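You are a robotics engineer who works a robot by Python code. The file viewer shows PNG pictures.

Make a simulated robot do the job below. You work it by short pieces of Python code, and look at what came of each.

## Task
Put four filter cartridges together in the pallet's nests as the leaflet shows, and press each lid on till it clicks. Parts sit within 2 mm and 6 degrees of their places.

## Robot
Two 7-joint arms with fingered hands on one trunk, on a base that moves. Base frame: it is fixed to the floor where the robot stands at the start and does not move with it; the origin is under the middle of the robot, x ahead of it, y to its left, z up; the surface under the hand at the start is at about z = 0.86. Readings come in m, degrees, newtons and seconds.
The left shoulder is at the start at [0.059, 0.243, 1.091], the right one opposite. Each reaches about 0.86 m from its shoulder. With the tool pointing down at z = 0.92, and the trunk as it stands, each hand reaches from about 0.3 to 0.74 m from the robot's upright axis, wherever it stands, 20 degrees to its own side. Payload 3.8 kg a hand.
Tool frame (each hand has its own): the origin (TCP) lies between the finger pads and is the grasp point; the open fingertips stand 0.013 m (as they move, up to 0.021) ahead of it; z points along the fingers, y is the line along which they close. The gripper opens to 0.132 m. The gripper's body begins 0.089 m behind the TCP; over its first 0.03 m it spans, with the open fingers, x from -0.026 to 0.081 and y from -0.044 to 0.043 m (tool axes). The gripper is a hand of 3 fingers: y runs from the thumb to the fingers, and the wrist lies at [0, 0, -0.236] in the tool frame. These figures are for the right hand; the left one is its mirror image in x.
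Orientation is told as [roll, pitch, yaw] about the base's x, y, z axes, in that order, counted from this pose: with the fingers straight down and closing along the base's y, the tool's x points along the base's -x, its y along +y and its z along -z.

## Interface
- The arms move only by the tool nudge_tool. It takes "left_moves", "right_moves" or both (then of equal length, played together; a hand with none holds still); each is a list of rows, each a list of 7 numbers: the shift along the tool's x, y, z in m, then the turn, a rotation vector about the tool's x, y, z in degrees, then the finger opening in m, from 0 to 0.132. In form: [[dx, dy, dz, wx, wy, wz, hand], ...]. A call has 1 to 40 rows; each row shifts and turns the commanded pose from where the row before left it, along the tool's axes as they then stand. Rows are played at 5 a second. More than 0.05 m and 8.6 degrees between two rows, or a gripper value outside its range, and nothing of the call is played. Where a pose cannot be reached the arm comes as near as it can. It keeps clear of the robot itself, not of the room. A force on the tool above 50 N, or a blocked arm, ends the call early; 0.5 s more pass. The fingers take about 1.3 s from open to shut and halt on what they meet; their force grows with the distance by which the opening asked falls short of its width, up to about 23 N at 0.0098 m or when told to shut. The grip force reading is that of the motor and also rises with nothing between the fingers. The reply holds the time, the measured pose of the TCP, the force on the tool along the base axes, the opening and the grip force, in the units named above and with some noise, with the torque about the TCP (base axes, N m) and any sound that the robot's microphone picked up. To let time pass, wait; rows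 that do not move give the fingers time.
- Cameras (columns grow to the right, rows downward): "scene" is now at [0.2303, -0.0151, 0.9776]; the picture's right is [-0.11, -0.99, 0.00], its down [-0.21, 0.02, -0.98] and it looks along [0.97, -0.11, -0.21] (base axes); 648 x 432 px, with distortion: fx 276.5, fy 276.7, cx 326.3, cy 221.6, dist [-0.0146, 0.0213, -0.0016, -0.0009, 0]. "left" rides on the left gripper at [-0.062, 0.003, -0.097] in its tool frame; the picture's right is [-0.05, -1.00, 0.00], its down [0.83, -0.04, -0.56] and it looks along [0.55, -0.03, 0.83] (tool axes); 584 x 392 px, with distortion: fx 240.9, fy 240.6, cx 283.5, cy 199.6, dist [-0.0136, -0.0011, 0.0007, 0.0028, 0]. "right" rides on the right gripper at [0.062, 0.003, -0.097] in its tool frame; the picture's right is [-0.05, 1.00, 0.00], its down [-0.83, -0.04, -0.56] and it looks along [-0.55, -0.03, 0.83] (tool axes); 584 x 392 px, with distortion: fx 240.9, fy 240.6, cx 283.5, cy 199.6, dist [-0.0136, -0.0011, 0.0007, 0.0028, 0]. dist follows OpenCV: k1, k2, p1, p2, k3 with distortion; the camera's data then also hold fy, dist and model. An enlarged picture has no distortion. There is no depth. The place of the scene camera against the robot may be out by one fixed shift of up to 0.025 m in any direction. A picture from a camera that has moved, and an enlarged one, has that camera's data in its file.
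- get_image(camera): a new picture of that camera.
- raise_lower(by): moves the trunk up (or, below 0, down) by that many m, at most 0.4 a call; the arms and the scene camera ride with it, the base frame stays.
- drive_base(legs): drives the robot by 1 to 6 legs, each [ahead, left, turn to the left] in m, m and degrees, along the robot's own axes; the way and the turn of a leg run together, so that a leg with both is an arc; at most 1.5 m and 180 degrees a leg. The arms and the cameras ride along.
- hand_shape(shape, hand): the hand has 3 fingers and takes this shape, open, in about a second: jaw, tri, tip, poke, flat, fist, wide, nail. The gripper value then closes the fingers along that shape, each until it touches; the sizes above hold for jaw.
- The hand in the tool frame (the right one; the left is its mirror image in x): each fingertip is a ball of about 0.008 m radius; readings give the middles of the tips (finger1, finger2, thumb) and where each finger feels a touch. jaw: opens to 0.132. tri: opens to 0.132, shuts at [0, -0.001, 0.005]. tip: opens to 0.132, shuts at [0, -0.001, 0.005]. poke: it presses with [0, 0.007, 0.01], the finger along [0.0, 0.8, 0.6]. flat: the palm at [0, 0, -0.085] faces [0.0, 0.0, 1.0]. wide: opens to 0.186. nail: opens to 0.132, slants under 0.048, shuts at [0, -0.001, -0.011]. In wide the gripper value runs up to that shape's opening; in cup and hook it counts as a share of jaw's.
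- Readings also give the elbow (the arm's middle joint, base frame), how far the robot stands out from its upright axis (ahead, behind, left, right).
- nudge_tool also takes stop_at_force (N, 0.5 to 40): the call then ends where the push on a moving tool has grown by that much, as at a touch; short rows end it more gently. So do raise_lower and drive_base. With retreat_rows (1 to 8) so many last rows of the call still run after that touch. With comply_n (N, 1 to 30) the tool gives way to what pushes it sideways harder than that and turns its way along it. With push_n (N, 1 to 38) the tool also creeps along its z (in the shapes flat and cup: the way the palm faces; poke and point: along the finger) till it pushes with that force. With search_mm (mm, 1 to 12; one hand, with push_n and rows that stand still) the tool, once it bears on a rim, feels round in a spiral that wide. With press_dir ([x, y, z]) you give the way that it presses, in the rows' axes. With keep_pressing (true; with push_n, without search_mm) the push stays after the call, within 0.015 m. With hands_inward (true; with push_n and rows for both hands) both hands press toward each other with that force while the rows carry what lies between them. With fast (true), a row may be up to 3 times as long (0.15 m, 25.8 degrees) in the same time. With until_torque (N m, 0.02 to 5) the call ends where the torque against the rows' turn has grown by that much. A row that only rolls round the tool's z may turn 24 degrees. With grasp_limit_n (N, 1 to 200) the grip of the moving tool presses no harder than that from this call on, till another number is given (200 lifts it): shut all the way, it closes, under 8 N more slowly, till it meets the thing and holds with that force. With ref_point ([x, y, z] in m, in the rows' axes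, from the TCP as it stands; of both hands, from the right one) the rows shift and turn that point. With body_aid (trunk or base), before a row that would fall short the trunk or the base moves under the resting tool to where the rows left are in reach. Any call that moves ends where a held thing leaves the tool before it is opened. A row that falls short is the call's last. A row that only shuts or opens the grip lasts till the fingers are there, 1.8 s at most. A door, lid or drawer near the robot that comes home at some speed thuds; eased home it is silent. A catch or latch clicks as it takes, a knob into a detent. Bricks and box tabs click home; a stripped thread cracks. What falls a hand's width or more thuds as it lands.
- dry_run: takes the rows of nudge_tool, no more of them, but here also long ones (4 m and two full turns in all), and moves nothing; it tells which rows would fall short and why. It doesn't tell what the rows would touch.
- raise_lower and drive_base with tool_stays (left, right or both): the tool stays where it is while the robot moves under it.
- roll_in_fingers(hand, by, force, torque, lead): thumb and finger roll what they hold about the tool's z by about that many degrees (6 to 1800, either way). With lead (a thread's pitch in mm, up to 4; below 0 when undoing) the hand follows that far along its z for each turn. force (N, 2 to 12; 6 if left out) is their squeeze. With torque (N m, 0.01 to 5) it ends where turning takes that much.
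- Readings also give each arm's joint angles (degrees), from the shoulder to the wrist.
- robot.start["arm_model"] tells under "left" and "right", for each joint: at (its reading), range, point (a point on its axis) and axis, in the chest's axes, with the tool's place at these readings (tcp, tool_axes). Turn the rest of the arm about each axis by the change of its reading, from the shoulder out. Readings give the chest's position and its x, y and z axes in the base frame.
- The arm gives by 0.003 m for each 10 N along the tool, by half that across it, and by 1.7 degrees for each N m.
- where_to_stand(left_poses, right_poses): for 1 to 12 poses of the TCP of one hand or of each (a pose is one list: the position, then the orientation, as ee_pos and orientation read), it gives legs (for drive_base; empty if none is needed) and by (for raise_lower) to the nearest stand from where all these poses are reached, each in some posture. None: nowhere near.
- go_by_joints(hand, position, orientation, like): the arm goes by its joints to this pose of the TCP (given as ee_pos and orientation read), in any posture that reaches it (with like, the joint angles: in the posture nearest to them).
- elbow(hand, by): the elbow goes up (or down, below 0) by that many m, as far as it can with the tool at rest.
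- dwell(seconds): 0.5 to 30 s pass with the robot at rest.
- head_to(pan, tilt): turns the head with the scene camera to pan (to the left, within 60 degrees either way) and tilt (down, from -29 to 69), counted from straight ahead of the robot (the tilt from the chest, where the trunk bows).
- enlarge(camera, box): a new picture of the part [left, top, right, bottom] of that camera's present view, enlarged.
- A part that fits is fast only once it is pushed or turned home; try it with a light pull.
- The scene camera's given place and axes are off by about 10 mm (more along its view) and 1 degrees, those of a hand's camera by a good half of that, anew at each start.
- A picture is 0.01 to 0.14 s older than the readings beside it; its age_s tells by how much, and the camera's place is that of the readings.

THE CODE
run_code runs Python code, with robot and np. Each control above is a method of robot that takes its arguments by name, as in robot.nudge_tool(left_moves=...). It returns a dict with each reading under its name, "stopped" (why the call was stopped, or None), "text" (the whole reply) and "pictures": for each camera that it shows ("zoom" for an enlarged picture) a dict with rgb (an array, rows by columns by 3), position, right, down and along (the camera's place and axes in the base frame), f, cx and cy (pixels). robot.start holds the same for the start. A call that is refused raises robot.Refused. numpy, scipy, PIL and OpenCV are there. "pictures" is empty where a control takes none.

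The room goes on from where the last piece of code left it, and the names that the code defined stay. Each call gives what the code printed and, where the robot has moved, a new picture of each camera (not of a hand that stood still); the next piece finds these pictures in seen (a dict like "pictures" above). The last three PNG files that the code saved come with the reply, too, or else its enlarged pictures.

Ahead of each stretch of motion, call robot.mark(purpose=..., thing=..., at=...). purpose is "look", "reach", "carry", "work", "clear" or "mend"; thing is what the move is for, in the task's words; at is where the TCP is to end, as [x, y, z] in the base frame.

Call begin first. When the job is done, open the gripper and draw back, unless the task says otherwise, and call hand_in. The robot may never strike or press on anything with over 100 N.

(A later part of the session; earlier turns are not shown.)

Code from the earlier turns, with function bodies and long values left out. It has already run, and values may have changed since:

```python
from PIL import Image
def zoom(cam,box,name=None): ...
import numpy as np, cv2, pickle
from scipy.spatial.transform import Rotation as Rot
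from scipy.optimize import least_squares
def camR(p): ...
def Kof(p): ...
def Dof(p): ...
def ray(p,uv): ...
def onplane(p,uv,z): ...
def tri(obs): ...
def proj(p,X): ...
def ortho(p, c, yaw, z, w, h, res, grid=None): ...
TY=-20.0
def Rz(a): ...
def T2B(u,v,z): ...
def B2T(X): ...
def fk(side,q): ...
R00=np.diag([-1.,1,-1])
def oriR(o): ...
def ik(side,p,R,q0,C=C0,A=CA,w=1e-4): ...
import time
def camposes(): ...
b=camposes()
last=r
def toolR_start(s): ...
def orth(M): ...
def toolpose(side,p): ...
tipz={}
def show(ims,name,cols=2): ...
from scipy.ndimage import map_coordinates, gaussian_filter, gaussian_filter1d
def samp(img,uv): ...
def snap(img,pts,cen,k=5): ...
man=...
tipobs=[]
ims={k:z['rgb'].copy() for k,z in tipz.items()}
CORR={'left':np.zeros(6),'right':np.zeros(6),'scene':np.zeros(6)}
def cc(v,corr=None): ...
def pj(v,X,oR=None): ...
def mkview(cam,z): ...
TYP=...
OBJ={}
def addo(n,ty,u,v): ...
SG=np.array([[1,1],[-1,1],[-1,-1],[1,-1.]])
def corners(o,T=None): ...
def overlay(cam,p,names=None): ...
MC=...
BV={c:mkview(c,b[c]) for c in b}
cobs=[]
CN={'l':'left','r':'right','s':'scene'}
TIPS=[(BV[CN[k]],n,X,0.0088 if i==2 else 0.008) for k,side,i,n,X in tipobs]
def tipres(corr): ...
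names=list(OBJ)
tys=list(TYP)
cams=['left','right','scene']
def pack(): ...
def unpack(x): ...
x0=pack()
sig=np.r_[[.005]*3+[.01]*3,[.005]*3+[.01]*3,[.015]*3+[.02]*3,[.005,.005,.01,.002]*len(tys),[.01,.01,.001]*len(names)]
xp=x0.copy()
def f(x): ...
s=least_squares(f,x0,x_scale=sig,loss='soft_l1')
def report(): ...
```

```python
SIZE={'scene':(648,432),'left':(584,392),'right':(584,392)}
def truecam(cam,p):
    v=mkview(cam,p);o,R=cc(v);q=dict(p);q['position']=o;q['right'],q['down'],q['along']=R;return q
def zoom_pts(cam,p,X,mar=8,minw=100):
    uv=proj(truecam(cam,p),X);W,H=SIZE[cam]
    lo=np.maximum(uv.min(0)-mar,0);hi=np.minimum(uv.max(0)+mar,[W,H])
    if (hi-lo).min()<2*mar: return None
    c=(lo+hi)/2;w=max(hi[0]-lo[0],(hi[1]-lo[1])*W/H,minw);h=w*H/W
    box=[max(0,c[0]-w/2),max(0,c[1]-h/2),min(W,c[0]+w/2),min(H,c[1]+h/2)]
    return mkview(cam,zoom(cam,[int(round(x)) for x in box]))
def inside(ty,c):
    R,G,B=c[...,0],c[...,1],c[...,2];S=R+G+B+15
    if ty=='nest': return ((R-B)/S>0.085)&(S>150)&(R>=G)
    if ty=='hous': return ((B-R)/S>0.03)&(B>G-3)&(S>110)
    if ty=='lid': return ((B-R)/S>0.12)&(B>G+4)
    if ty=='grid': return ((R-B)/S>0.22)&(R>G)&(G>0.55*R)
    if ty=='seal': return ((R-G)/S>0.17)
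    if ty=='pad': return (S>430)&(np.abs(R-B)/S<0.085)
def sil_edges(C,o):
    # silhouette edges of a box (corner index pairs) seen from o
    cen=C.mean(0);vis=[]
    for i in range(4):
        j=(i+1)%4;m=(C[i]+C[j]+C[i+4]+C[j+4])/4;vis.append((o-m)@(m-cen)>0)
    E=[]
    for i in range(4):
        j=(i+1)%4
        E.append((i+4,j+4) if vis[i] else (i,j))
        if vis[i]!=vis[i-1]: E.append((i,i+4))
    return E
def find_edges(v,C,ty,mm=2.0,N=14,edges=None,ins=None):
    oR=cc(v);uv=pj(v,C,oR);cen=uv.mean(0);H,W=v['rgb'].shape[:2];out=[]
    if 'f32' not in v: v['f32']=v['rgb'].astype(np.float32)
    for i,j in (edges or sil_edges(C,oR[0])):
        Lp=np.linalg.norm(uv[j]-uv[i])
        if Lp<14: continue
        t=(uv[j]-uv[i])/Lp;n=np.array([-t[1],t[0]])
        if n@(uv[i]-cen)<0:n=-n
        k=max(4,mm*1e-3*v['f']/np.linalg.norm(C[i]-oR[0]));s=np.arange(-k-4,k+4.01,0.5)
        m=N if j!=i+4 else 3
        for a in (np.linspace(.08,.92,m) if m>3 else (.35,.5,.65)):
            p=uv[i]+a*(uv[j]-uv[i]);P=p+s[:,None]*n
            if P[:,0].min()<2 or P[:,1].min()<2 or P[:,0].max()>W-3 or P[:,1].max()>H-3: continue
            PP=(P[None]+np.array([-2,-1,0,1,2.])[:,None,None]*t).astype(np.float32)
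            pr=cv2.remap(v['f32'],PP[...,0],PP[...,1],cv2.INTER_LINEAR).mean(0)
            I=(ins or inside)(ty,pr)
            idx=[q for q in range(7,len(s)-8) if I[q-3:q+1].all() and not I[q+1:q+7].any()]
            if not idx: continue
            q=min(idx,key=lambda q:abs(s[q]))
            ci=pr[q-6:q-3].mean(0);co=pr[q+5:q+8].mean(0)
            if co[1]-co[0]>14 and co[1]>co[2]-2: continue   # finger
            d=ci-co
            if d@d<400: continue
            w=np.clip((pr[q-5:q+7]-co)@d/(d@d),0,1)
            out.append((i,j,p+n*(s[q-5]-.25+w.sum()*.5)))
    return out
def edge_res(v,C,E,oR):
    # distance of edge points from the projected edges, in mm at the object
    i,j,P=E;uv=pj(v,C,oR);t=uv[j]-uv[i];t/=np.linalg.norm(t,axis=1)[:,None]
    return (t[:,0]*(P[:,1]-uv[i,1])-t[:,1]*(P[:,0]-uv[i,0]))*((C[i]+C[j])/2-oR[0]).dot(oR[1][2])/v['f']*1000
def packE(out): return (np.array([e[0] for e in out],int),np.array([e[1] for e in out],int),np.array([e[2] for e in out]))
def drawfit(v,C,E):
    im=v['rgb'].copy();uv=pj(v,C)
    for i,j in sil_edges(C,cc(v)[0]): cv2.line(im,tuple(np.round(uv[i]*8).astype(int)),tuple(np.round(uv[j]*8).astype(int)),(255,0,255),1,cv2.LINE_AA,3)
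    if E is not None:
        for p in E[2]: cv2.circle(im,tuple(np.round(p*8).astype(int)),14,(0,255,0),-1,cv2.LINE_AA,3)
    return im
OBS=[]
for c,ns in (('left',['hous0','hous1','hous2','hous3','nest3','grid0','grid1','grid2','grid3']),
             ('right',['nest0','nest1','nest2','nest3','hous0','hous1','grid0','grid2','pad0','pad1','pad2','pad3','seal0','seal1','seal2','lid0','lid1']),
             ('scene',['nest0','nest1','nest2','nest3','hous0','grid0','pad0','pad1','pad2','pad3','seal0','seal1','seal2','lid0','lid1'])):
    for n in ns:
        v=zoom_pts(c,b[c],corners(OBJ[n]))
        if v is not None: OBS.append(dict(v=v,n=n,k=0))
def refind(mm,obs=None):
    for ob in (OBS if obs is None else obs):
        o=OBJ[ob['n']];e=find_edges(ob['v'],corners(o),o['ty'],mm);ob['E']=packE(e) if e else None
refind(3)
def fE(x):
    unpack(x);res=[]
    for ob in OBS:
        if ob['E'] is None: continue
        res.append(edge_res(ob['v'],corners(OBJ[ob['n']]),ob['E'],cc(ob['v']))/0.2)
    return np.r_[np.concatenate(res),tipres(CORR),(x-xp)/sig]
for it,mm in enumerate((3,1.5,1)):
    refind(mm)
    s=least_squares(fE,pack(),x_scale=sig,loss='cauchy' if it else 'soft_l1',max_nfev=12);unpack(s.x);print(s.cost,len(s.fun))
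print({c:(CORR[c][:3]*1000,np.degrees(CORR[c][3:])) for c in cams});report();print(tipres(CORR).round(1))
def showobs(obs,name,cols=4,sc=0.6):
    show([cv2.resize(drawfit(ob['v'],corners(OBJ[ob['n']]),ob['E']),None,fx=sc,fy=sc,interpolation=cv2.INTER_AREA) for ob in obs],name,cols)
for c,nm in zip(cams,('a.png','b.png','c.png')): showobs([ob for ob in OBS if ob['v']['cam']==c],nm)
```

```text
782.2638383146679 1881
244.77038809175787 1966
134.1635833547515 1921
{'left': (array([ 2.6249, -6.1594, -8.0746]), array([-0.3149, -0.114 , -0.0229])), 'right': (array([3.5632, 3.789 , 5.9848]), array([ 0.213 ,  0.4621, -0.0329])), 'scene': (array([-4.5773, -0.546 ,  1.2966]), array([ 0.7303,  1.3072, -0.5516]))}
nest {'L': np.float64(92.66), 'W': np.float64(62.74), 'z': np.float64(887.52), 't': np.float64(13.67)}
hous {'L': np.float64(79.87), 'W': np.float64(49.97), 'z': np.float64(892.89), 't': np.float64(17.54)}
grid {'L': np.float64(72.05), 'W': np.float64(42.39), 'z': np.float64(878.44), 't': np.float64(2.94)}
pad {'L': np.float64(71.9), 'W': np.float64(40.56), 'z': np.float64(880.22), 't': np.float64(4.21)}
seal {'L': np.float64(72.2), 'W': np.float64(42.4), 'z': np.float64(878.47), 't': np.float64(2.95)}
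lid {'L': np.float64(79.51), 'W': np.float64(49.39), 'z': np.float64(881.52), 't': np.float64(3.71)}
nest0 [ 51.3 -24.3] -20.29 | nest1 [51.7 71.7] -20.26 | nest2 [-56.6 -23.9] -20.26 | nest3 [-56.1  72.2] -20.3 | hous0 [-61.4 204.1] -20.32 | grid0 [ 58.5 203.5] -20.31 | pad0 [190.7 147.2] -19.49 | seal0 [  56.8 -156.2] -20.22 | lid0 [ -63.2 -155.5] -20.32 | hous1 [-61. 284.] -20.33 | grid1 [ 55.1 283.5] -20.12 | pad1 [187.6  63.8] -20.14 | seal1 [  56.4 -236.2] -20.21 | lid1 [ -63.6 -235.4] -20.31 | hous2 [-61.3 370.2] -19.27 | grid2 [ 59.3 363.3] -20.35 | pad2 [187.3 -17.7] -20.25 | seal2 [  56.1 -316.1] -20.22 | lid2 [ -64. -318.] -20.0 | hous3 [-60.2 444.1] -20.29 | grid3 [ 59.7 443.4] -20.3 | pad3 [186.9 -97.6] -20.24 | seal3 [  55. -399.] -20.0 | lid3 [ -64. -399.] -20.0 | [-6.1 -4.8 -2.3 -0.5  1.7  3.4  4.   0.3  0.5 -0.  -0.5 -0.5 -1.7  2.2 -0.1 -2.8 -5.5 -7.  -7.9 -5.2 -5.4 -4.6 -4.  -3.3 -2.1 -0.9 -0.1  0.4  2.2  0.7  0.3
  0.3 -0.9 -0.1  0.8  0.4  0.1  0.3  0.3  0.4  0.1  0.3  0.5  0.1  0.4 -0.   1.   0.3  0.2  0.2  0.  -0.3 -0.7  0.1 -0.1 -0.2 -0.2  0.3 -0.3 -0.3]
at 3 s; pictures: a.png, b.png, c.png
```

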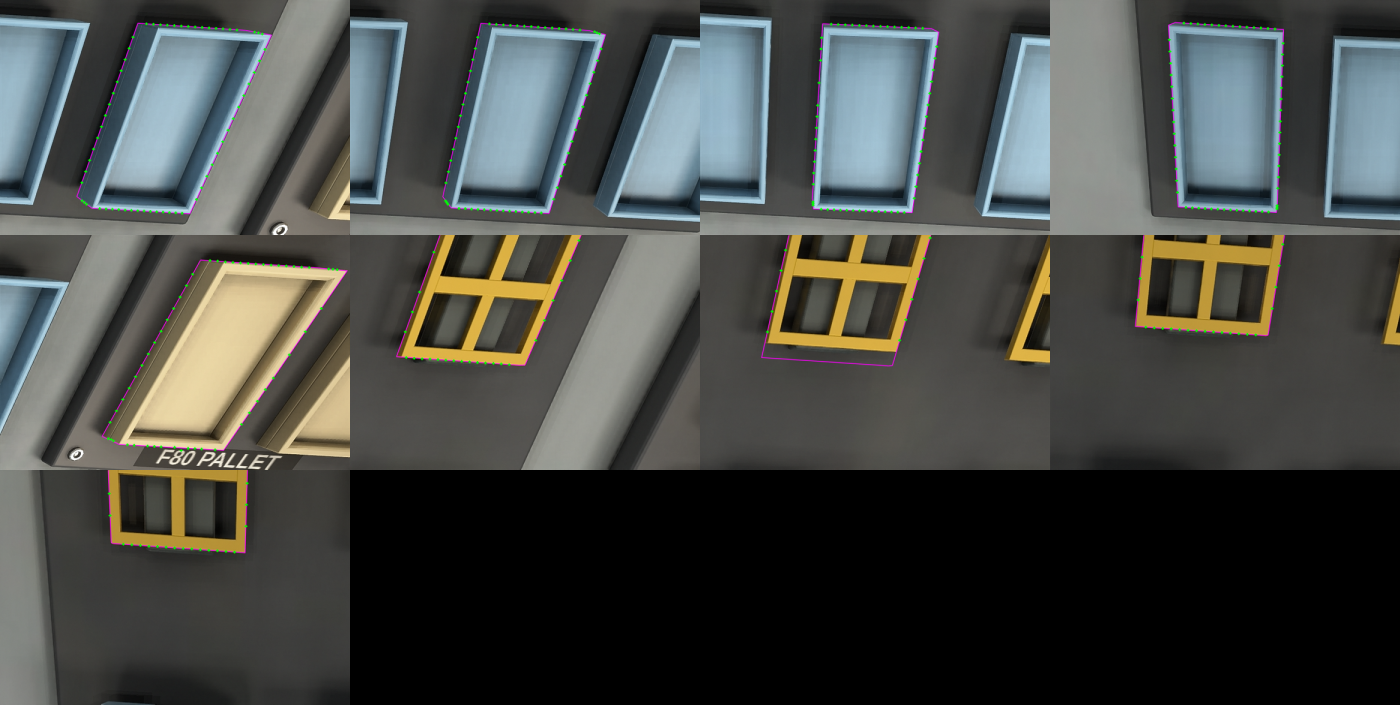

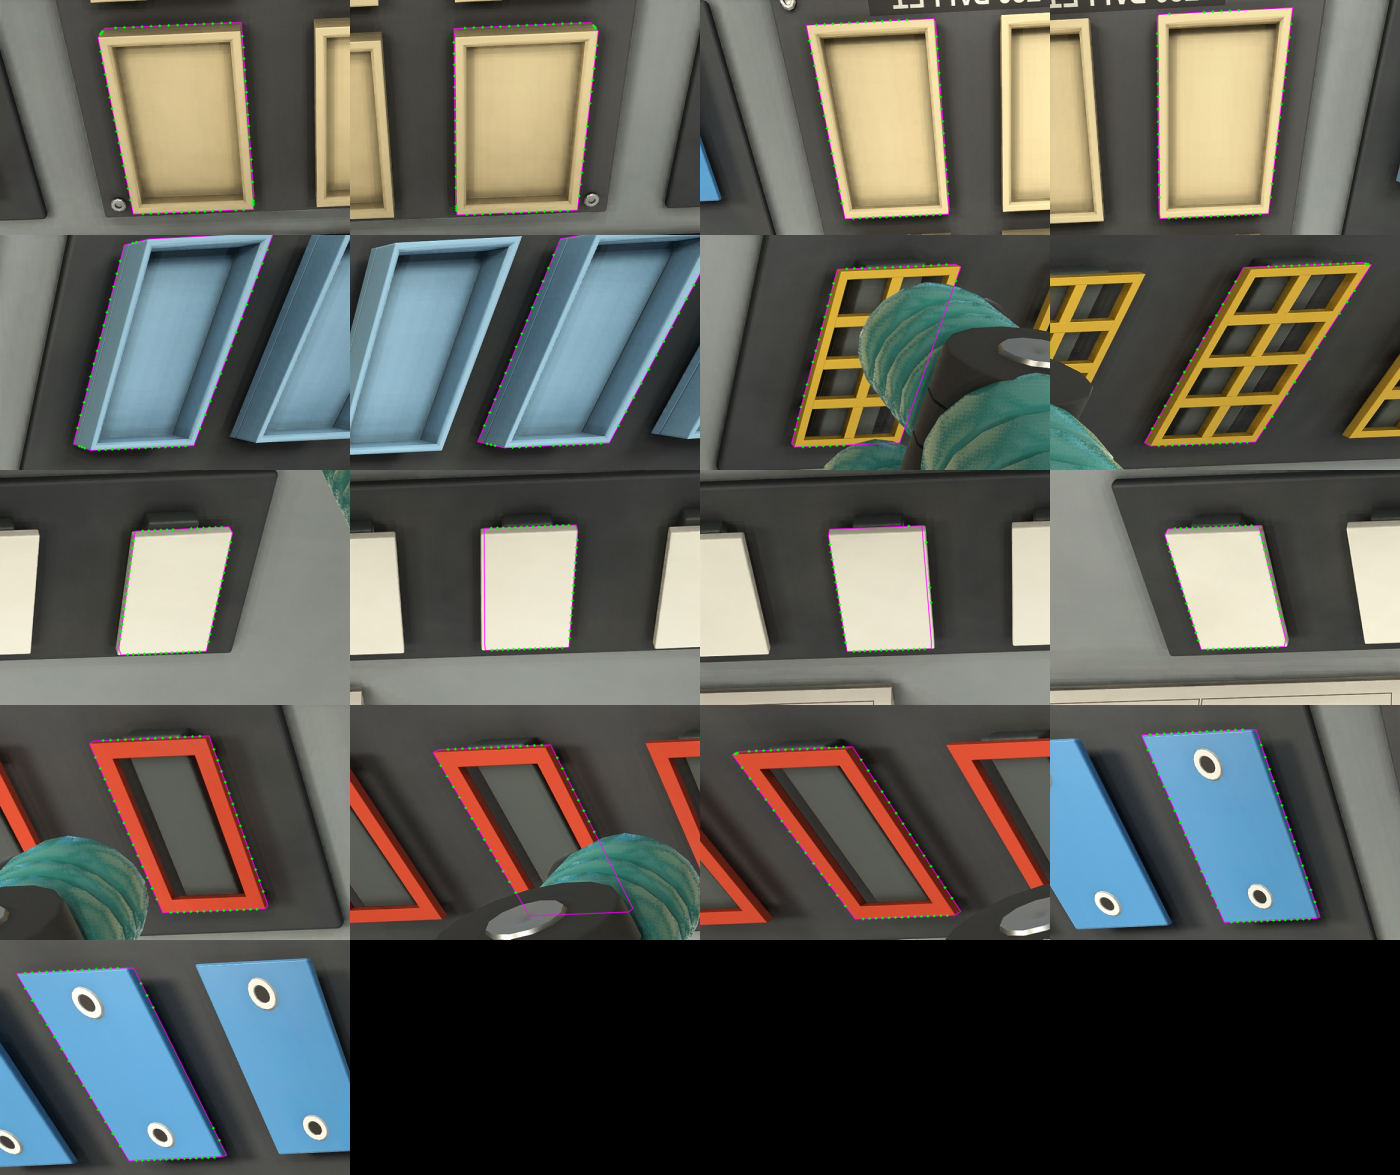

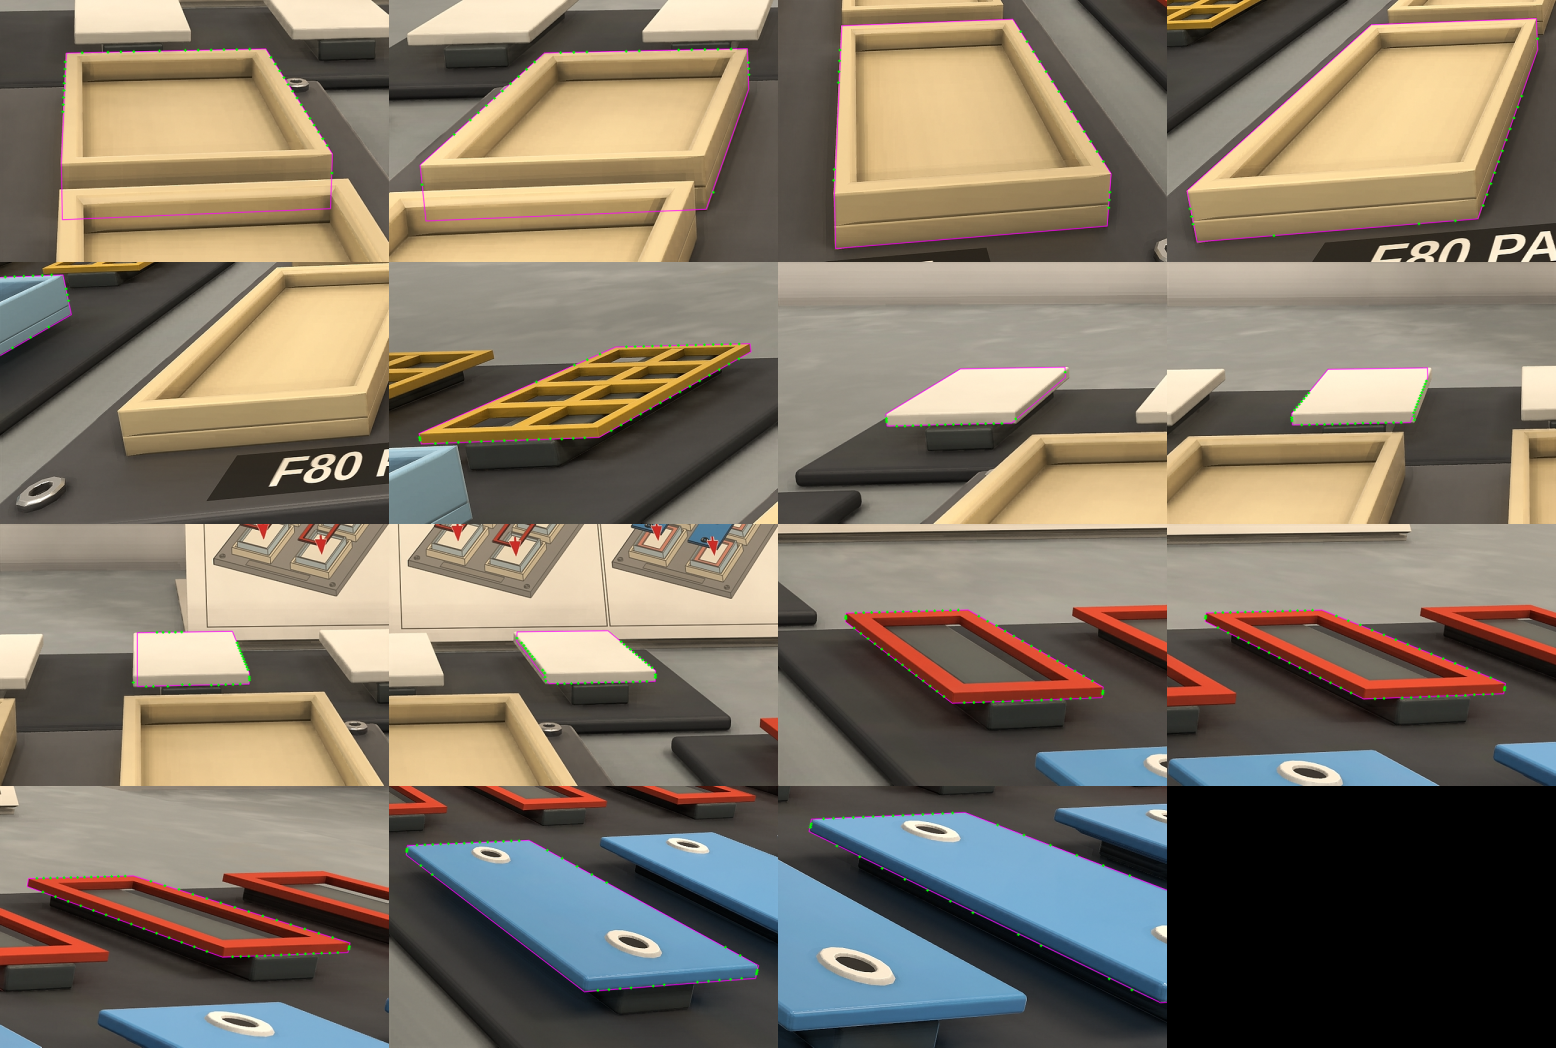

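```python
YAW=-20.27
TYP['pad'].update(L=.0724,W=.0424,z=.8805,t=.005)
for n,(u,v) in dict(grid1=(.059,.2835),lid2=(-.064,-.3155),lid3=(-.0645,-.3955),seal3=(.0557,-.396),pad0=(.1885,.1445),pad1=(.188,.0645),pad2=(.1875,-.016),pad3=(.187,-.0965)).items():
    p=T2B(u,v,0);OBJ[n].update(x=p[0],y=p[1],a=YAW)
PIC={}
def look(cam):
    PIC[cam]=robot.get_image(camera=cam)['pictures'][cam];return PIC[cam]
def pose(side): return toolpose(side,look(side))
def yawR(a): return Rz(a)@R00
def rows_from(p0,R0,P,Rs,G):
    rows=[];p,R=np.array(p0),R0
    for q,Rq,g in zip(P,Rs,G):
        rows.append([float(x) for x in np.r_[R.T@(q-p),np.degrees(Rot.from_matrix(R.T@Rq).as_rotvec()),g]]);p,R=q,Rq
    return rows
def curve(W,rad=0.03):
    # polyline with rounded corners, densely sampled
    W=[np.array(w,float) for w in W];out=[W[0]]
    for i in range(1,len(W)-1):
        a,c,d=W[i-1],W[i],W[i+1];la=np.linalg.norm(a-c);ld=np.linalg.norm(d-c)
        if la<1e-6 or ld<1e-6: continue
        ra=min(rad,la*(0.5 if i>1 else 0.7));rd=min(rad,ld*(0.5 if i<len(W)-2 else 0.7))
        A=c+(a-c)/la*ra;D=c+(d-c)/ld*rd
        for t in np.linspace(0,1,12): out.append((1-t)**2*A+2*t*(1-t)*c+t*t*D)
    out.append(W[-1]);return np.array(out)
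def plan(p0,R0,W,R1,g0,g1,n=None,vmax=0.17,rad=0.03,gspan=(0,1),nmin=3):
    C=curve([p0]+list(W),rad);s=np.r_[0,np.cumsum(np.linalg.norm(np.diff(C,axis=0),axis=1))]
    rv=Rot.from_matrix(R0.T@R1).as_rotvec()
    if n is None: n=int(max(nmin,np.ceil(1.5*s[-1]/vmax*5),np.ceil(np.degrees(np.linalg.norm(rv))*1.5/7)))
    t=np.arange(1,n+1)/n;e=t*t*(3-2*t)
    P=np.stack([np.interp(e*s[-1],s,C[:,k]) for k in range(3)],1)
    Rs=[R0@Rot.from_rotvec(rv*x).as_matrix() for x in e]
    G=g0+(g1-g0)*np.clip((t-gspan[0])/(gspan[1]-gspan[0]),0,1)
    return rows_from(p0,R0,P,Rs,G)
def opos(n,z=None):
    o=OBJ[n];return np.array([o['x'],o['y'],o.get('z',TYP[o['ty']]['z']) if z is None else z])
p0,R0_=pose('left');print(p0)
RY=yawR(YAW)
Wp=[opos('hous3',.95),opos('hous3',.90),opos('hous3',.95),opos('nest0',.95),opos('nest0',.90),opos('nest0',.95),opos('hous2',.95),opos('nest2',.95),opos('nest2',.90),opos('nest3',.90),opos('grid3',.89),opos('pad0',.89),opos('pad1',.89),opos('pad1',.95)]
r=robot.dry_run(left_moves=rows_from(p0,R0_,Wp,[RY]*len(Wp),[.06]*len(Wp)));print(r['text'])
p1,R1_=pose('right')
Wp=[T2B(-.03,-.28,1.0),opos('pad3',.95),opos('pad3',.89),opos('pad2',.89),opos('pad2',.95),opos('nest1',.90),opos('nest3',.90),opos('nest2',.90),opos('lid3',.89),opos('seal3',.89)]
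r=robot.dry_run(right_moves=rows_from(p1,R1_,Wp,[RY]*len(Wp),[.06]*len(Wp)));print(r['text'])
```

```text
[0.7153 0.4446 1.1121]
left hand would fall short: row 4, 5, 6, 7, 8, 9, 10, 11 (row 4: the arm would meet the other arm; short by 0.129 m and 0.0 degrees; another posture of the arm reaches the last pose; with body_aid the robot looks for a place from which the rows are in reach)
left fingertips at the last pose, as now bent (base frame): [[0.875, 0.095, 0.945], [0.853, 0.104, 0.945], [0.812, -0.04, 0.946]]
every row is in reach
right fingertips at the last pose, as now bent (base frame): [[0.572, -0.282, 0.885], [0.595, -0.291, 0.885], [0.532, -0.426, 0.886]]
at 3 s; pictures: scene
```

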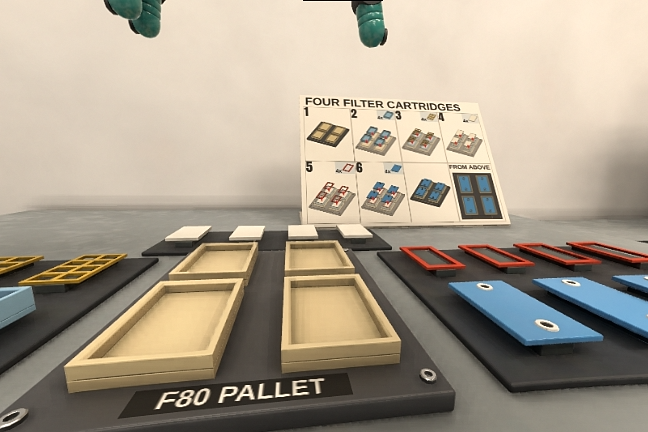

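```python
GR={'left':.132,'right':.132}
def brief(r,sides=('left','right')):
    print('t',r['t'],'stopped',r['stopped'])
    for s in sides:
        print(s,r[s+'_ee_pos'],r[s+'_orientation'],'F',r[s+'_contact_force'],'w',r[s+'_grip_width'],'gf',r[s+'_finger_force'],'tips',r[s+'_fingertips'],'q',r[s+'_joint angles'])
    known=('t:','left_ee','left_ori','left_contact','left_torque','left_grip','left_finger_f','left_shape','left_fingertips','left_joint','left_elbow','right_ee','right_ori','right_contact','right_torque','right_grip','right_finger_f','right_shape','right_fingertips','right_joint','right_elbow','trunk','robot x','stands','chest','head')
    for l in r['text'].split('\n'):
        if not l.startswith(known): print('  >',l)
def mark(purpose,thing,at): robot.mark(purpose=purpose,thing=thing,at=[round(float(x),4) for x in at])
tl=opos('hous3',.937);tr=T2B(-.05,-.30,.99)
rl=plan(p0,R0_,[tl+[0,0,.06],tl],RY,.132,.062,n=11)
rr=plan(p1,R1_,[tr],RY,.132,.056,n=11)
mark('reach','housing',tl)
last=robot.nudge_tool(left_moves=rl,right_moves=rr);brief(last);GR.update(left=.062,right=.056)
for s,t in (('left',tl),('right',tr)):
    p,R=pose(s);print(s,(p-t)*1000,np.degrees(Rot.from_matrix(R@RY.T).as_rotvec()))
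p0,R0_=pose('left')
Wp=[opos('hous3',.90),opos('hous3',.95),opos('nest0',.95),opos('nest0',.90),opos('nest0',.95),opos('hous2',.95),opos('nest2',.95),opos('nest2',.90),opos('nest3',.90),opos('grid3',.89),opos('pad0',.89),opos('pad1',.89),opos('pad1',.95)]
r=robot.dry_run(left_moves=rows_from(p0,R0_,Wp,[RY]*len(Wp),[.06]*len(Wp)));print(r['text'])
```

```text
t 6.0 stopped None
left [0.7374, 0.4726, 0.9378] [-0.1, -0.1, -20.1] F [-0.1, 0.3, -0.4] w 0.0615 gf 0.1 tips [[-0.0121, 0.0397, 0.0049], [0.0109, 0.0387, 0.0058], [-0.0001, -0.0394, 0.0042]] q [11.4, 107.5, 16.3, 111.1, -74.1, 86.8, -61.7]
right [0.4906, -0.2293, 0.99] [0.0, -0.1, -20.0] F [1.1, -0.2, 0.0] w 0.0557 gf 0.0 tips [[0.0114, 0.0362, 0.0055], [-0.0118, 0.0353, 0.0054], [0.0004, -0.0361, 0.0046]] q [105.0, 97.1, -63.1, 120.5, 109.1, -94.9, -39.5]
  > left joints allow a turn about the tool's z of: [110.0, -230.0]
  > right joints allow a turn about the tool's z of: [210.0, -130.0]
left [0.8842 1.0316 0.6135] [-0.0275  0.0217  0.0995]
right [ 0.0336 -1.1559 -0.1581] [-0.0592 -0.2166  0.1312]
every row is in reach
left fingertips at the last pose, as now bent (base frame): [[0.862, 0.061, 0.945], [0.839, 0.07, 0.945], [0.823, -0.008, 0.946]]
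at 6 s; pictures: scene, right, left
```

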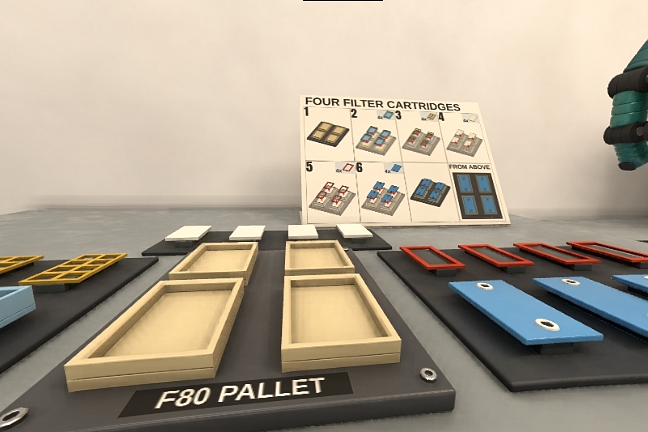

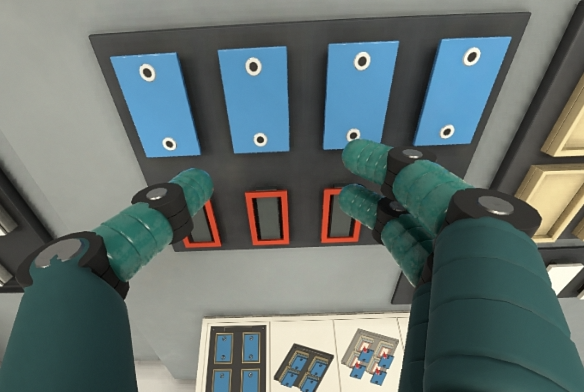

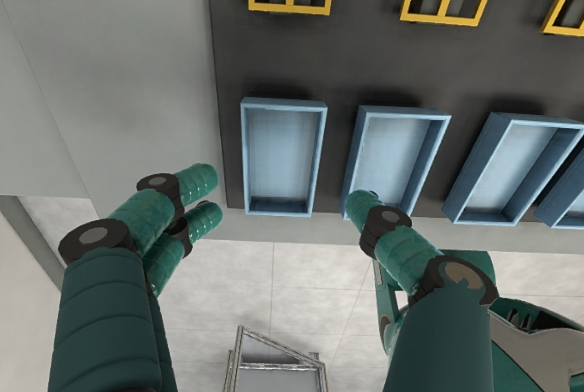

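```python
def tipview(side,cam,i,r):
    tp,tR=toolpose(side,PIC[side]);X=tp+tR@np.array(r[side+'_fingertips'][i])
    v=zoom_pts(cam,PIC[cam],X+0.011*np.r_[np.eye(3),-np.eye(3)],mar=4,minw=98)
    return v,X,tp,tR
def tip_outline(v,X,back,rad,span=75,mm=3.0,N=15):
    o,R=cc(v);c=R@(X-o);d=np.linalg.norm(c);c/=d
    e1=-R@back;e1-=c*(e1@c);e1/=np.linalg.norm(e1);e2=np.cross(c,e1);out=[];px=[]
    g=gaussian_filter(v['rgb'].astype(np.float32),(1,1,0))
    for a in np.radians(np.linspace(-span,span,N)):
        rr=rad+np.linspace(-mm,mm,81)*1e-3
        def pts(a):
            n=c*d+rr[:,None]*(np.cos(a)*e1+np.sin(a)*e2)/np.sqrt(1-(rad/d)**2);return n,np.c_[v['f']*n[:,0]/n[:,2]+v['cx'],v['f']*n[:,1]/n[:,2]+v['cy']]
        n,uv=pts(a);pr=np.mean([samp(g,pts(a+da)[1]) for da in (-.04,0,.04)],0)
        gr=np.linalg.norm(gaussian_filter1d(pr,1.5,axis=0,order=1),axis=1);k=np.argmax(gr)
        if 2<k<78: out.append(n[k]/np.linalg.norm(n[k]));px.append(uv[k])
    return np.array(out),np.array(px)
ims=[];TIPS2=[]
for side in ('left','right'):
    for i in range(3):
        v,X,tp,tR=tipview(side,side,i,last)
        back=tR@np.array([0,.5*(1 if i<2 else -1),-.87]);rad=.0088 if i==2 else .008
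        n,px=tip_outline(v,X,back,rad)
        TIPS2.append((v,n,X,rad));im=v['rgb'].copy()
        for p in px: cv2.circle(im,(int(round(p[0])),int(round(p[1]))),2,(255,0,0),-1)
        cv2.circle(im,tuple(int(x) for x in pj(v,X)),3,(255,255,0),-1)
        ims.append(im)
show(ims,'a.png',3)
```

```text
at 6 s; pictures: a.png
```

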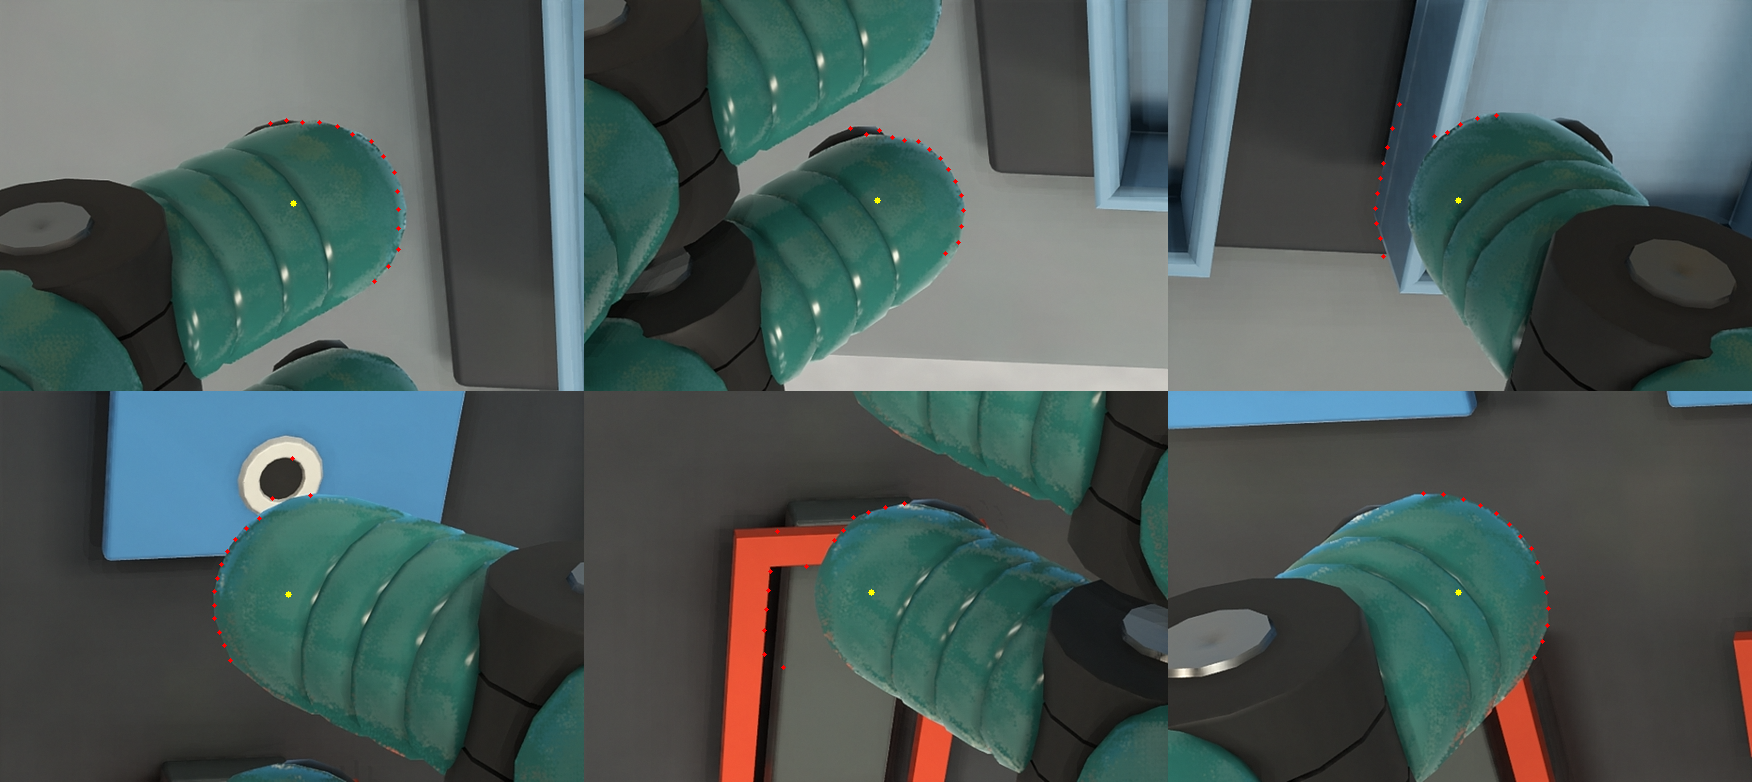

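```python
def tip_outline(v,X,back,rad,span=70,mm=5.0,N=15):
    o,R=cc(v);c=R@(X-o);d=np.linalg.norm(c);c/=d
    e1=-R@back;e1-=c*(e1@c);e1/=np.linalg.norm(e1);e2=np.cross(c,e1);out=[];px=[]
    g=gaussian_filter(v['rgb'].astype(np.float32),(1,1,0))
    for a in np.radians(np.linspace(-span,span,N)):
        rr=rad+np.linspace(-mm,mm,161)*1e-3
        def pts(a):
            n=c*d+rr[:,None]*(np.cos(a)*e1+np.sin(a)*e2)/np.sqrt(1-(rad/d)**2);return n,np.c_[v['f']*n[:,0]/n[:,2]+v['cx'],v['f']*n[:,1]/n[:,2]+v['cy']]
        n,uv=pts(a);pr=np.mean([samp(g,pts(a+da)[1]) for da in (-.04,0,.04)],0)
        teal=(pr[:,1]-pr[:,0]>14)&(pr[:,1]>pr[:,2]-2)
        if not teal[:5].all() or teal.all(): continue
        k0=np.argmin(teal)
        gr=np.linalg.norm(gaussian_filter1d(pr,1.5,axis=0,order=1),axis=1);lo=max(k0-4,0);k=lo+np.argmax(gr[lo:k0+12])
        out.append(n[k]/np.linalg.norm(n[k]));px.append(uv[k])
    return np.array(out),np.array(px)
ims=[]
for k,(v,n,X,rad) in enumerate(TIPS2):
    side=v['cam'];i=k%3;tp,tR=toolpose(side,v)
    n,px=tip_outline(v,X,tR@np.array([0,.5*(1 if i<2 else -1),-.87]),rad,span=80);TIPS2[k]=(v,n,X,rad);im=v['rgb'].copy()
    for p in px: cv2.circle(im,(int(round(p[0])),int(round(p[1]))),2,(255,0,0),-1)
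    ims.append(im)
    c=np.linalg.lstsq(n,np.ones(len(n)),rcond=None)[0];ang=np.arccos(1/np.linalg.norm(c));c/=np.linalg.norm(c);o,R=cc(v);d=np.linalg.norm(X-o)
    print(side,i,'r',np.sin(ang)*d*1000,'off tool',tR.T@(R.T@c*d+o-X)*1000)
show(ims,'a.png',3)
look('scene')
new=[]
for c,ns in (('left',['hous0','hous1','hous2','hous3','grid2','grid3']),('right',['lid0','lid1','lid2','lid3','seal1','seal2','seal3','nest0','nest2']),('scene',['nest0','nest1','nest2','nest3','grid0','seal0','lid0'])):
    for n in ns:
        v=zoom_pts(c,PIC[c],corners(OBJ[n]))
        if v is not None: new.append(dict(v=v,n=n,k=1))
refind(4,new);showobs(new,'b.png',5,0.55)
OBS+=new
```

```text
left 0 r 7.892013301752949 off tool [ 0.8725 -1.092  -0.1009]
left 1 r 7.604938433224677 off tool [ 1.0898 -0.227  -0.7765]
left 2 r 8.547930790437945 off tool [-0.2879 -4.0273 -1.443 ]
right 0 r 7.511589411399099 off tool [-0.1332  1.9894 -0.6797]
right 1 r 6.635963186865653 off tool [ 0.288   1.9541 -0.397 ]
right 2 r 8.566782967946148 off tool [-0.6538 -1.7099 -1.1202]
at 6 s; pictures: a.png, b.png
```

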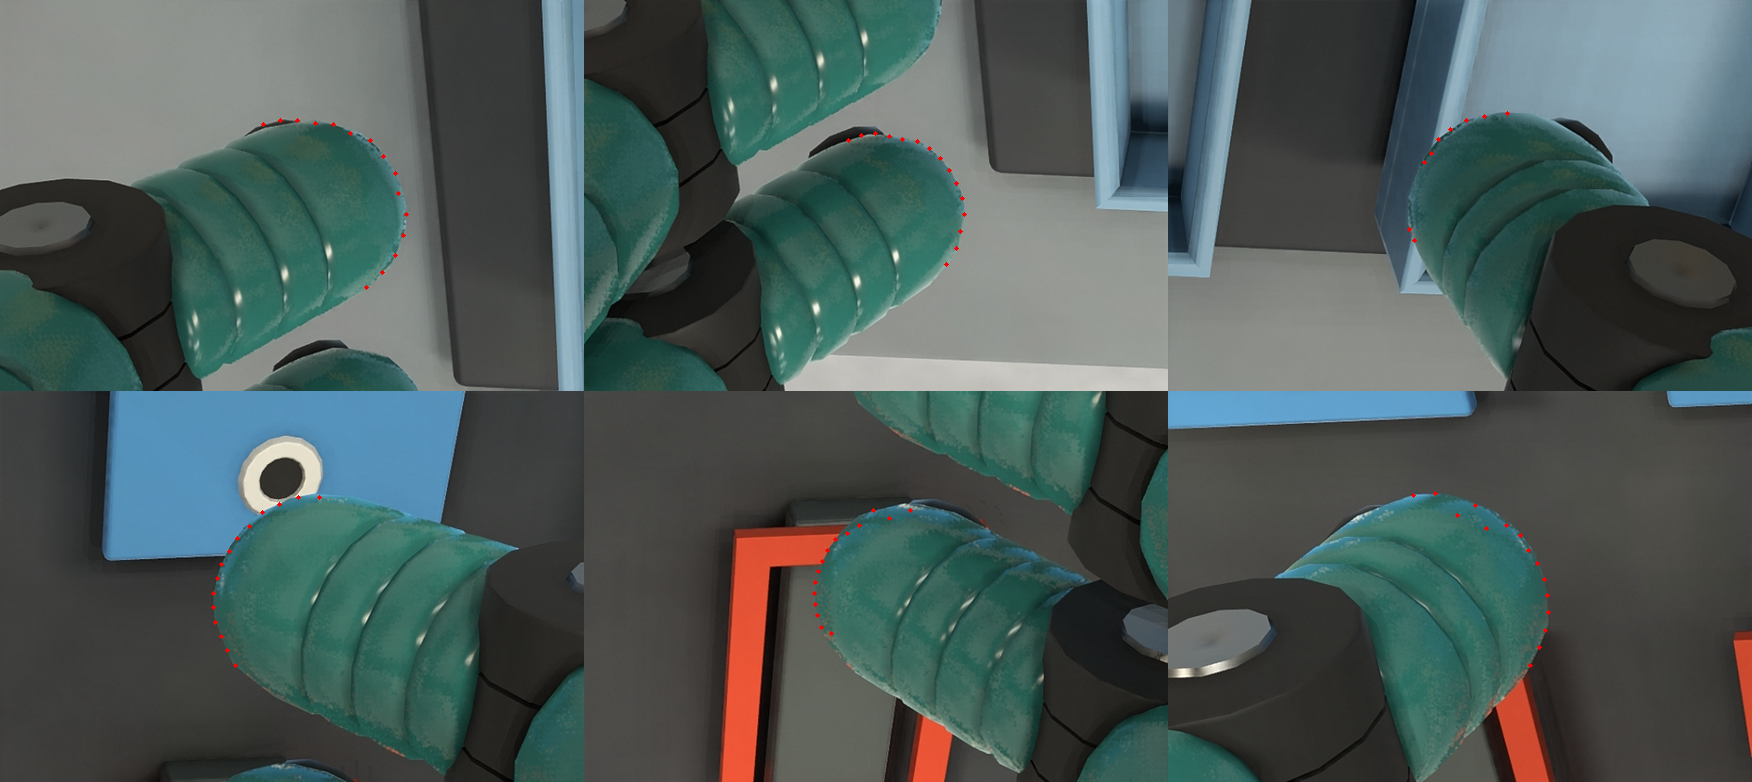

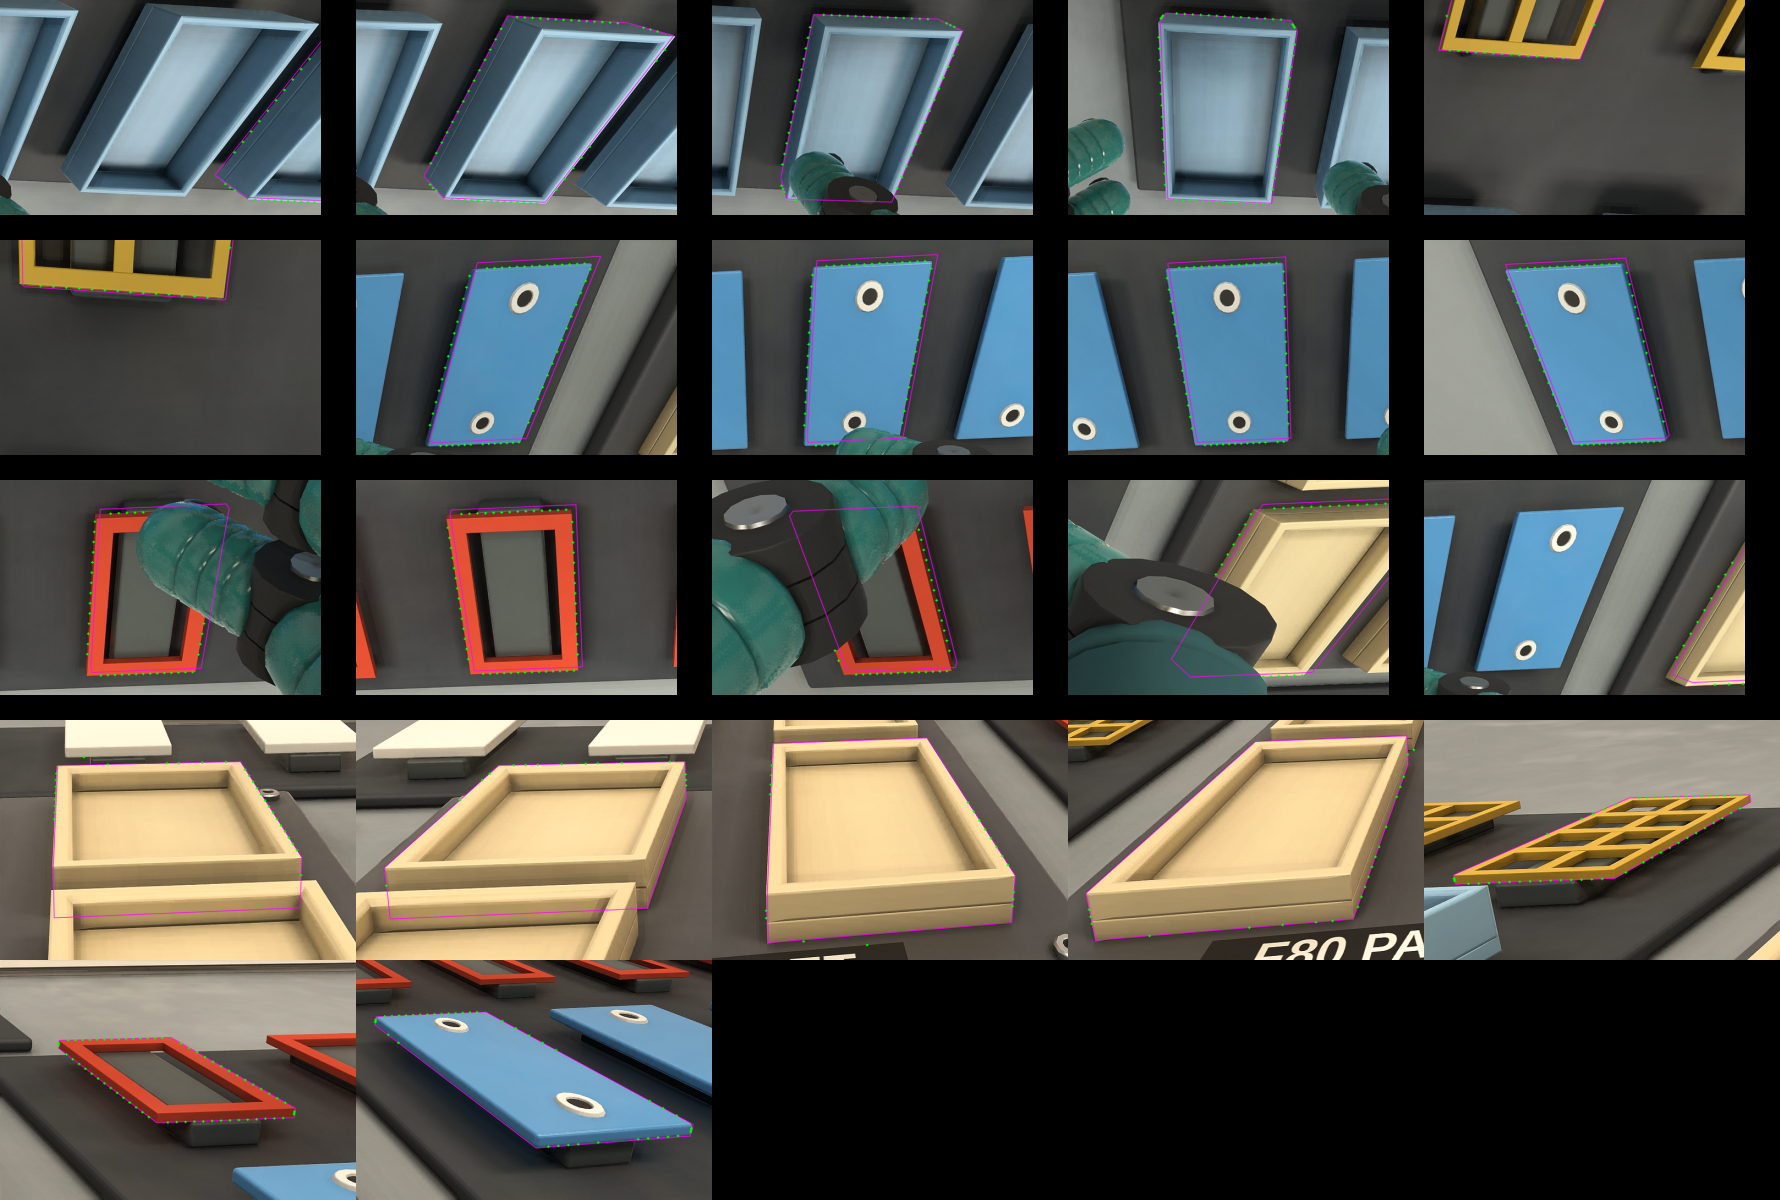

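```python
for v,n,X,rad in TIPS: v['k']=0
for v,n,X,rad in TIPS2: v['k']=1
TIPS=TIPS+TIPS2
for ob in OBS: ob['v']['k']=ob['k']
DEV={}
def cc(v,corr=None):
    c=CORR[v['cam']] if corr is None else corr
    c=c+DEV.get((v['cam'],v.get('k')),0)
    R=v['R'];o=v['position']+R.T@c[:3];R=cv2.Rodrigues(np.asarray(c[3:],float))[0].T@R
    return o,R
def tipres():
    res=[]
    for v,n,X,rad in TIPS:
        o,R=cc({k:v[k] for k in ('cam','R','position')});c=R@(X-o)
        res.append((np.linalg.norm(np.cross(n,c),axis=1)-rad)/(0.001 if v['cam']!='scene' else 0.002))
    return np.concatenate(res)
from scipy.sparse import lil_matrix
def bundle(iters=((2,'soft_l1'),(1,'cauchy')),st=.0006,sr=.001):
    keys=sorted({(ob['v']['cam'],ob['k']) for ob in OBS});nb=len(pack())
    for k in keys: DEV.setdefault(k,np.zeros(6))
    sg=np.r_[sig,([st]*3+[sr]*3)*len(keys)];pr=np.r_[xp,np.zeros(6*len(keys))]
    def F(x):
        unpack(x[:nb])
        for i,k in enumerate(keys): DEV[k]=x[nb+6*i:nb+6*i+6].copy()
        C={n:corners(OBJ[n]) for n in names};oRs={};res=[]
        for ob in OBS:
            if ob['E'] is None: continue
            key=(ob['v']['cam'],ob['k'])
            if key not in oRs: oRs[key]=cc(ob['v'])
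            res.append(edge_res(ob['v'],C[ob['n']],ob['E'],oRs[key])/0.25)
        res=np.r_[np.concatenate(res),tipres()]
        if loss=='cauchy': res=np.sign(res)*np.sqrt(np.log1p(res**2))
        else: res=np.sign(res)*np.sqrt(2*(np.sqrt(1+res**2)-1))
        return np.r_[res,(x-pr)/sg]
    for mm,loss in iters:
        refind(mm)
        s=least_squares(F,np.r_[pack(),np.concatenate([DEV[k] for k in keys])],x_scale=sg,max_nfev=8);F(s.x);print(s.cost,len(s.fun))
    for c in cams: print(c,CORR[c][:3]*1000,np.degrees(CORR[c][3:]))
    for k in keys: print(k,(DEV[k][:3]*1000).round(2),np.degrees(DEV[k][3:]).round(3))
xp[18:]=pack()[18:]
sig[18:42]=[.002,.002,.01,.001]*6
t0=time.time()
bundle(((4,'soft_l1'),(2,'soft_l1'),(1,'cauchy')));report();print();print(tipres().round(1));print(time.time()-t0)
```

```text
617.7467821386721 2938
499.5206964634585 2952
220.2711999045234 2924
left [ 1.421  -7.1553 -6.6499] [-0.2464 -0.0746 -0.1502]
right [1.919  2.9042 6.9535] [ 0.2926  0.6026 -0.1181]
scene [-3.394   1.0383  1.1084] [ 0.7466  1.1973 -0.5505]
('left', 0) [-0.06  0.79 -0.86] [-0.022  0.007  0.06 ]
('left', 1) [ 0.53 -0.04  0.71] [ 0.001  0.003 -0.065]
('right', 0) [0.58 0.78 0.19] [-0.023 -0.056  0.031]
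('right', 1) [ 0.38 -0.56 -0.57] [ 0.023  0.073 -0.025]
('scene', 0) [0.17 0.39 0.39] [-0.023  0.004 -0.004]
('scene', 1) [0.2  0.42 0.27] [-0.011  0.018  0.002]
nest {'L': np.float64(93.1), 'W': np.float64(63.11), 'z': np.float64(885.11), 't': np.float64(13.7)}
hous {'L': np.float64(80.3), 'W': np.float64(50.26), 'z': np.float64(890.59), 't': np.float64(17.63)}
grid {'L': np.float64(72.36), 'W': np.float64(42.64), 'z': np.float64(876.06), 't': np.float64(2.96)}
pad {'L': np.float64(72.19), 'W': np.float64(40.84), 'z': np.float64(877.79), 't': np.float64(4.17)}
seal {'L': np.float64(72.47), 'W': np.float64(42.54), 'z': np.float64(876.01), 't': np.float64(2.96)}
lid {'L': np.float64(79.84), 'W': np.float64(49.76), 'z': np.float64(879.02), 't': np.float64(3.56)}
nest0 [ 52.2 -25.2] -20.17 | nest1 [52.5 71.2] -20.19 | nest2 [-56.2 -24.9] -20.17 | nest3 [-55.9  71.5] -20.21 | hous0 [-61.4 204.2] -20.26 | grid0 [ 59.1 203.7] -20.25 | pad0 [191.9 147.3] -19.42 | seal0 [  57.9 -157.6] -20.11 | lid0 [ -62.6 -157.2] -20.23 | hous1 [-61.1 284.6] -20.27 | grid1 [ 59.4 284.1] -20.21 | pad1 [188.8  63.4] -20.06 | seal1 [  57.6 -237.8] -20.13 | lid1 [ -62.9 -237.4] -20.21 | hous2 [-61.5 371.2] -19.19 | grid2 [ 59.7 364.4] -20.27 | pad2 [188.6 -18.2] -20.17 | seal2 [  57.3 -318. ] -20.15 | lid2 [ -63.2 -317.5] -20.23 | hous3 [-60.5 445.4] -20.23 | grid3 [ 60.  444.9] -20.23 | pad3 [188.3 -98.4] -20.16 | seal3 [  57.1 -398.3] -20.2 | lid3 [ -63.5 -397.8] -20.21 | 
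[-1.1 -0.7 -0.   0.3  0.7  0.9  0.8  1.1  1.1  0.9  0.4  0.  -0.7  0.9  0.9  0.6  0.2 -0.  -0.5 -1.3 -0.7  0.   0.6  1.   1.3  1.4  1.1  1.7  2.5  2.2  2.
  1.7  0.6  0.8  1.   0.7  0.4  0.1 -0.3  0.4  0.5  0.6  0.7  0.5  0.5  0.4  0.4  0.4  0.5  0.6  0.5  0.4  0.2 -0.3 -0.1  0.1  0.4  0.7  0.6  0.7 -0.2 -0.2
 -0.3 -0.3 -0.1 -0.1  0.4  0.3  0.3  0.1  0.4  0.3  0.2  0.1 -0.  -0.5 -0.5 -0.6 -0.8 -1.  -0.7 -0.8 -0.9 -1.  -1.  -0.9 -0.9 -1.  -0.8 -0.7 -3.1 -3.  -2.3
 -2.1 -1.3 -0.9 -0.4 -0.1  0.5 -1.2 -1.2 -1.2 -1.  -1.  -0.8 -0.8 -0.7 -0.7 -0.5 -0.4 -0.1 -0.1  0.  -0.  -2.6 -2.1 -2.  -1.9 -1.7 -1.6 -1.4 -1.3 -1.  -0.8
 -0.9 -0.7  0.1 -0.6  0.1  0.6  0.3 -1.7 -1.  -2.7 -1.9 -2.1 -2.6 -2.7 -2.9 -3.  -2.9 -2.8 -2.6 -2.2]
26.813655138015747
at 6 s; pictures: none, as the robot has not moved
```

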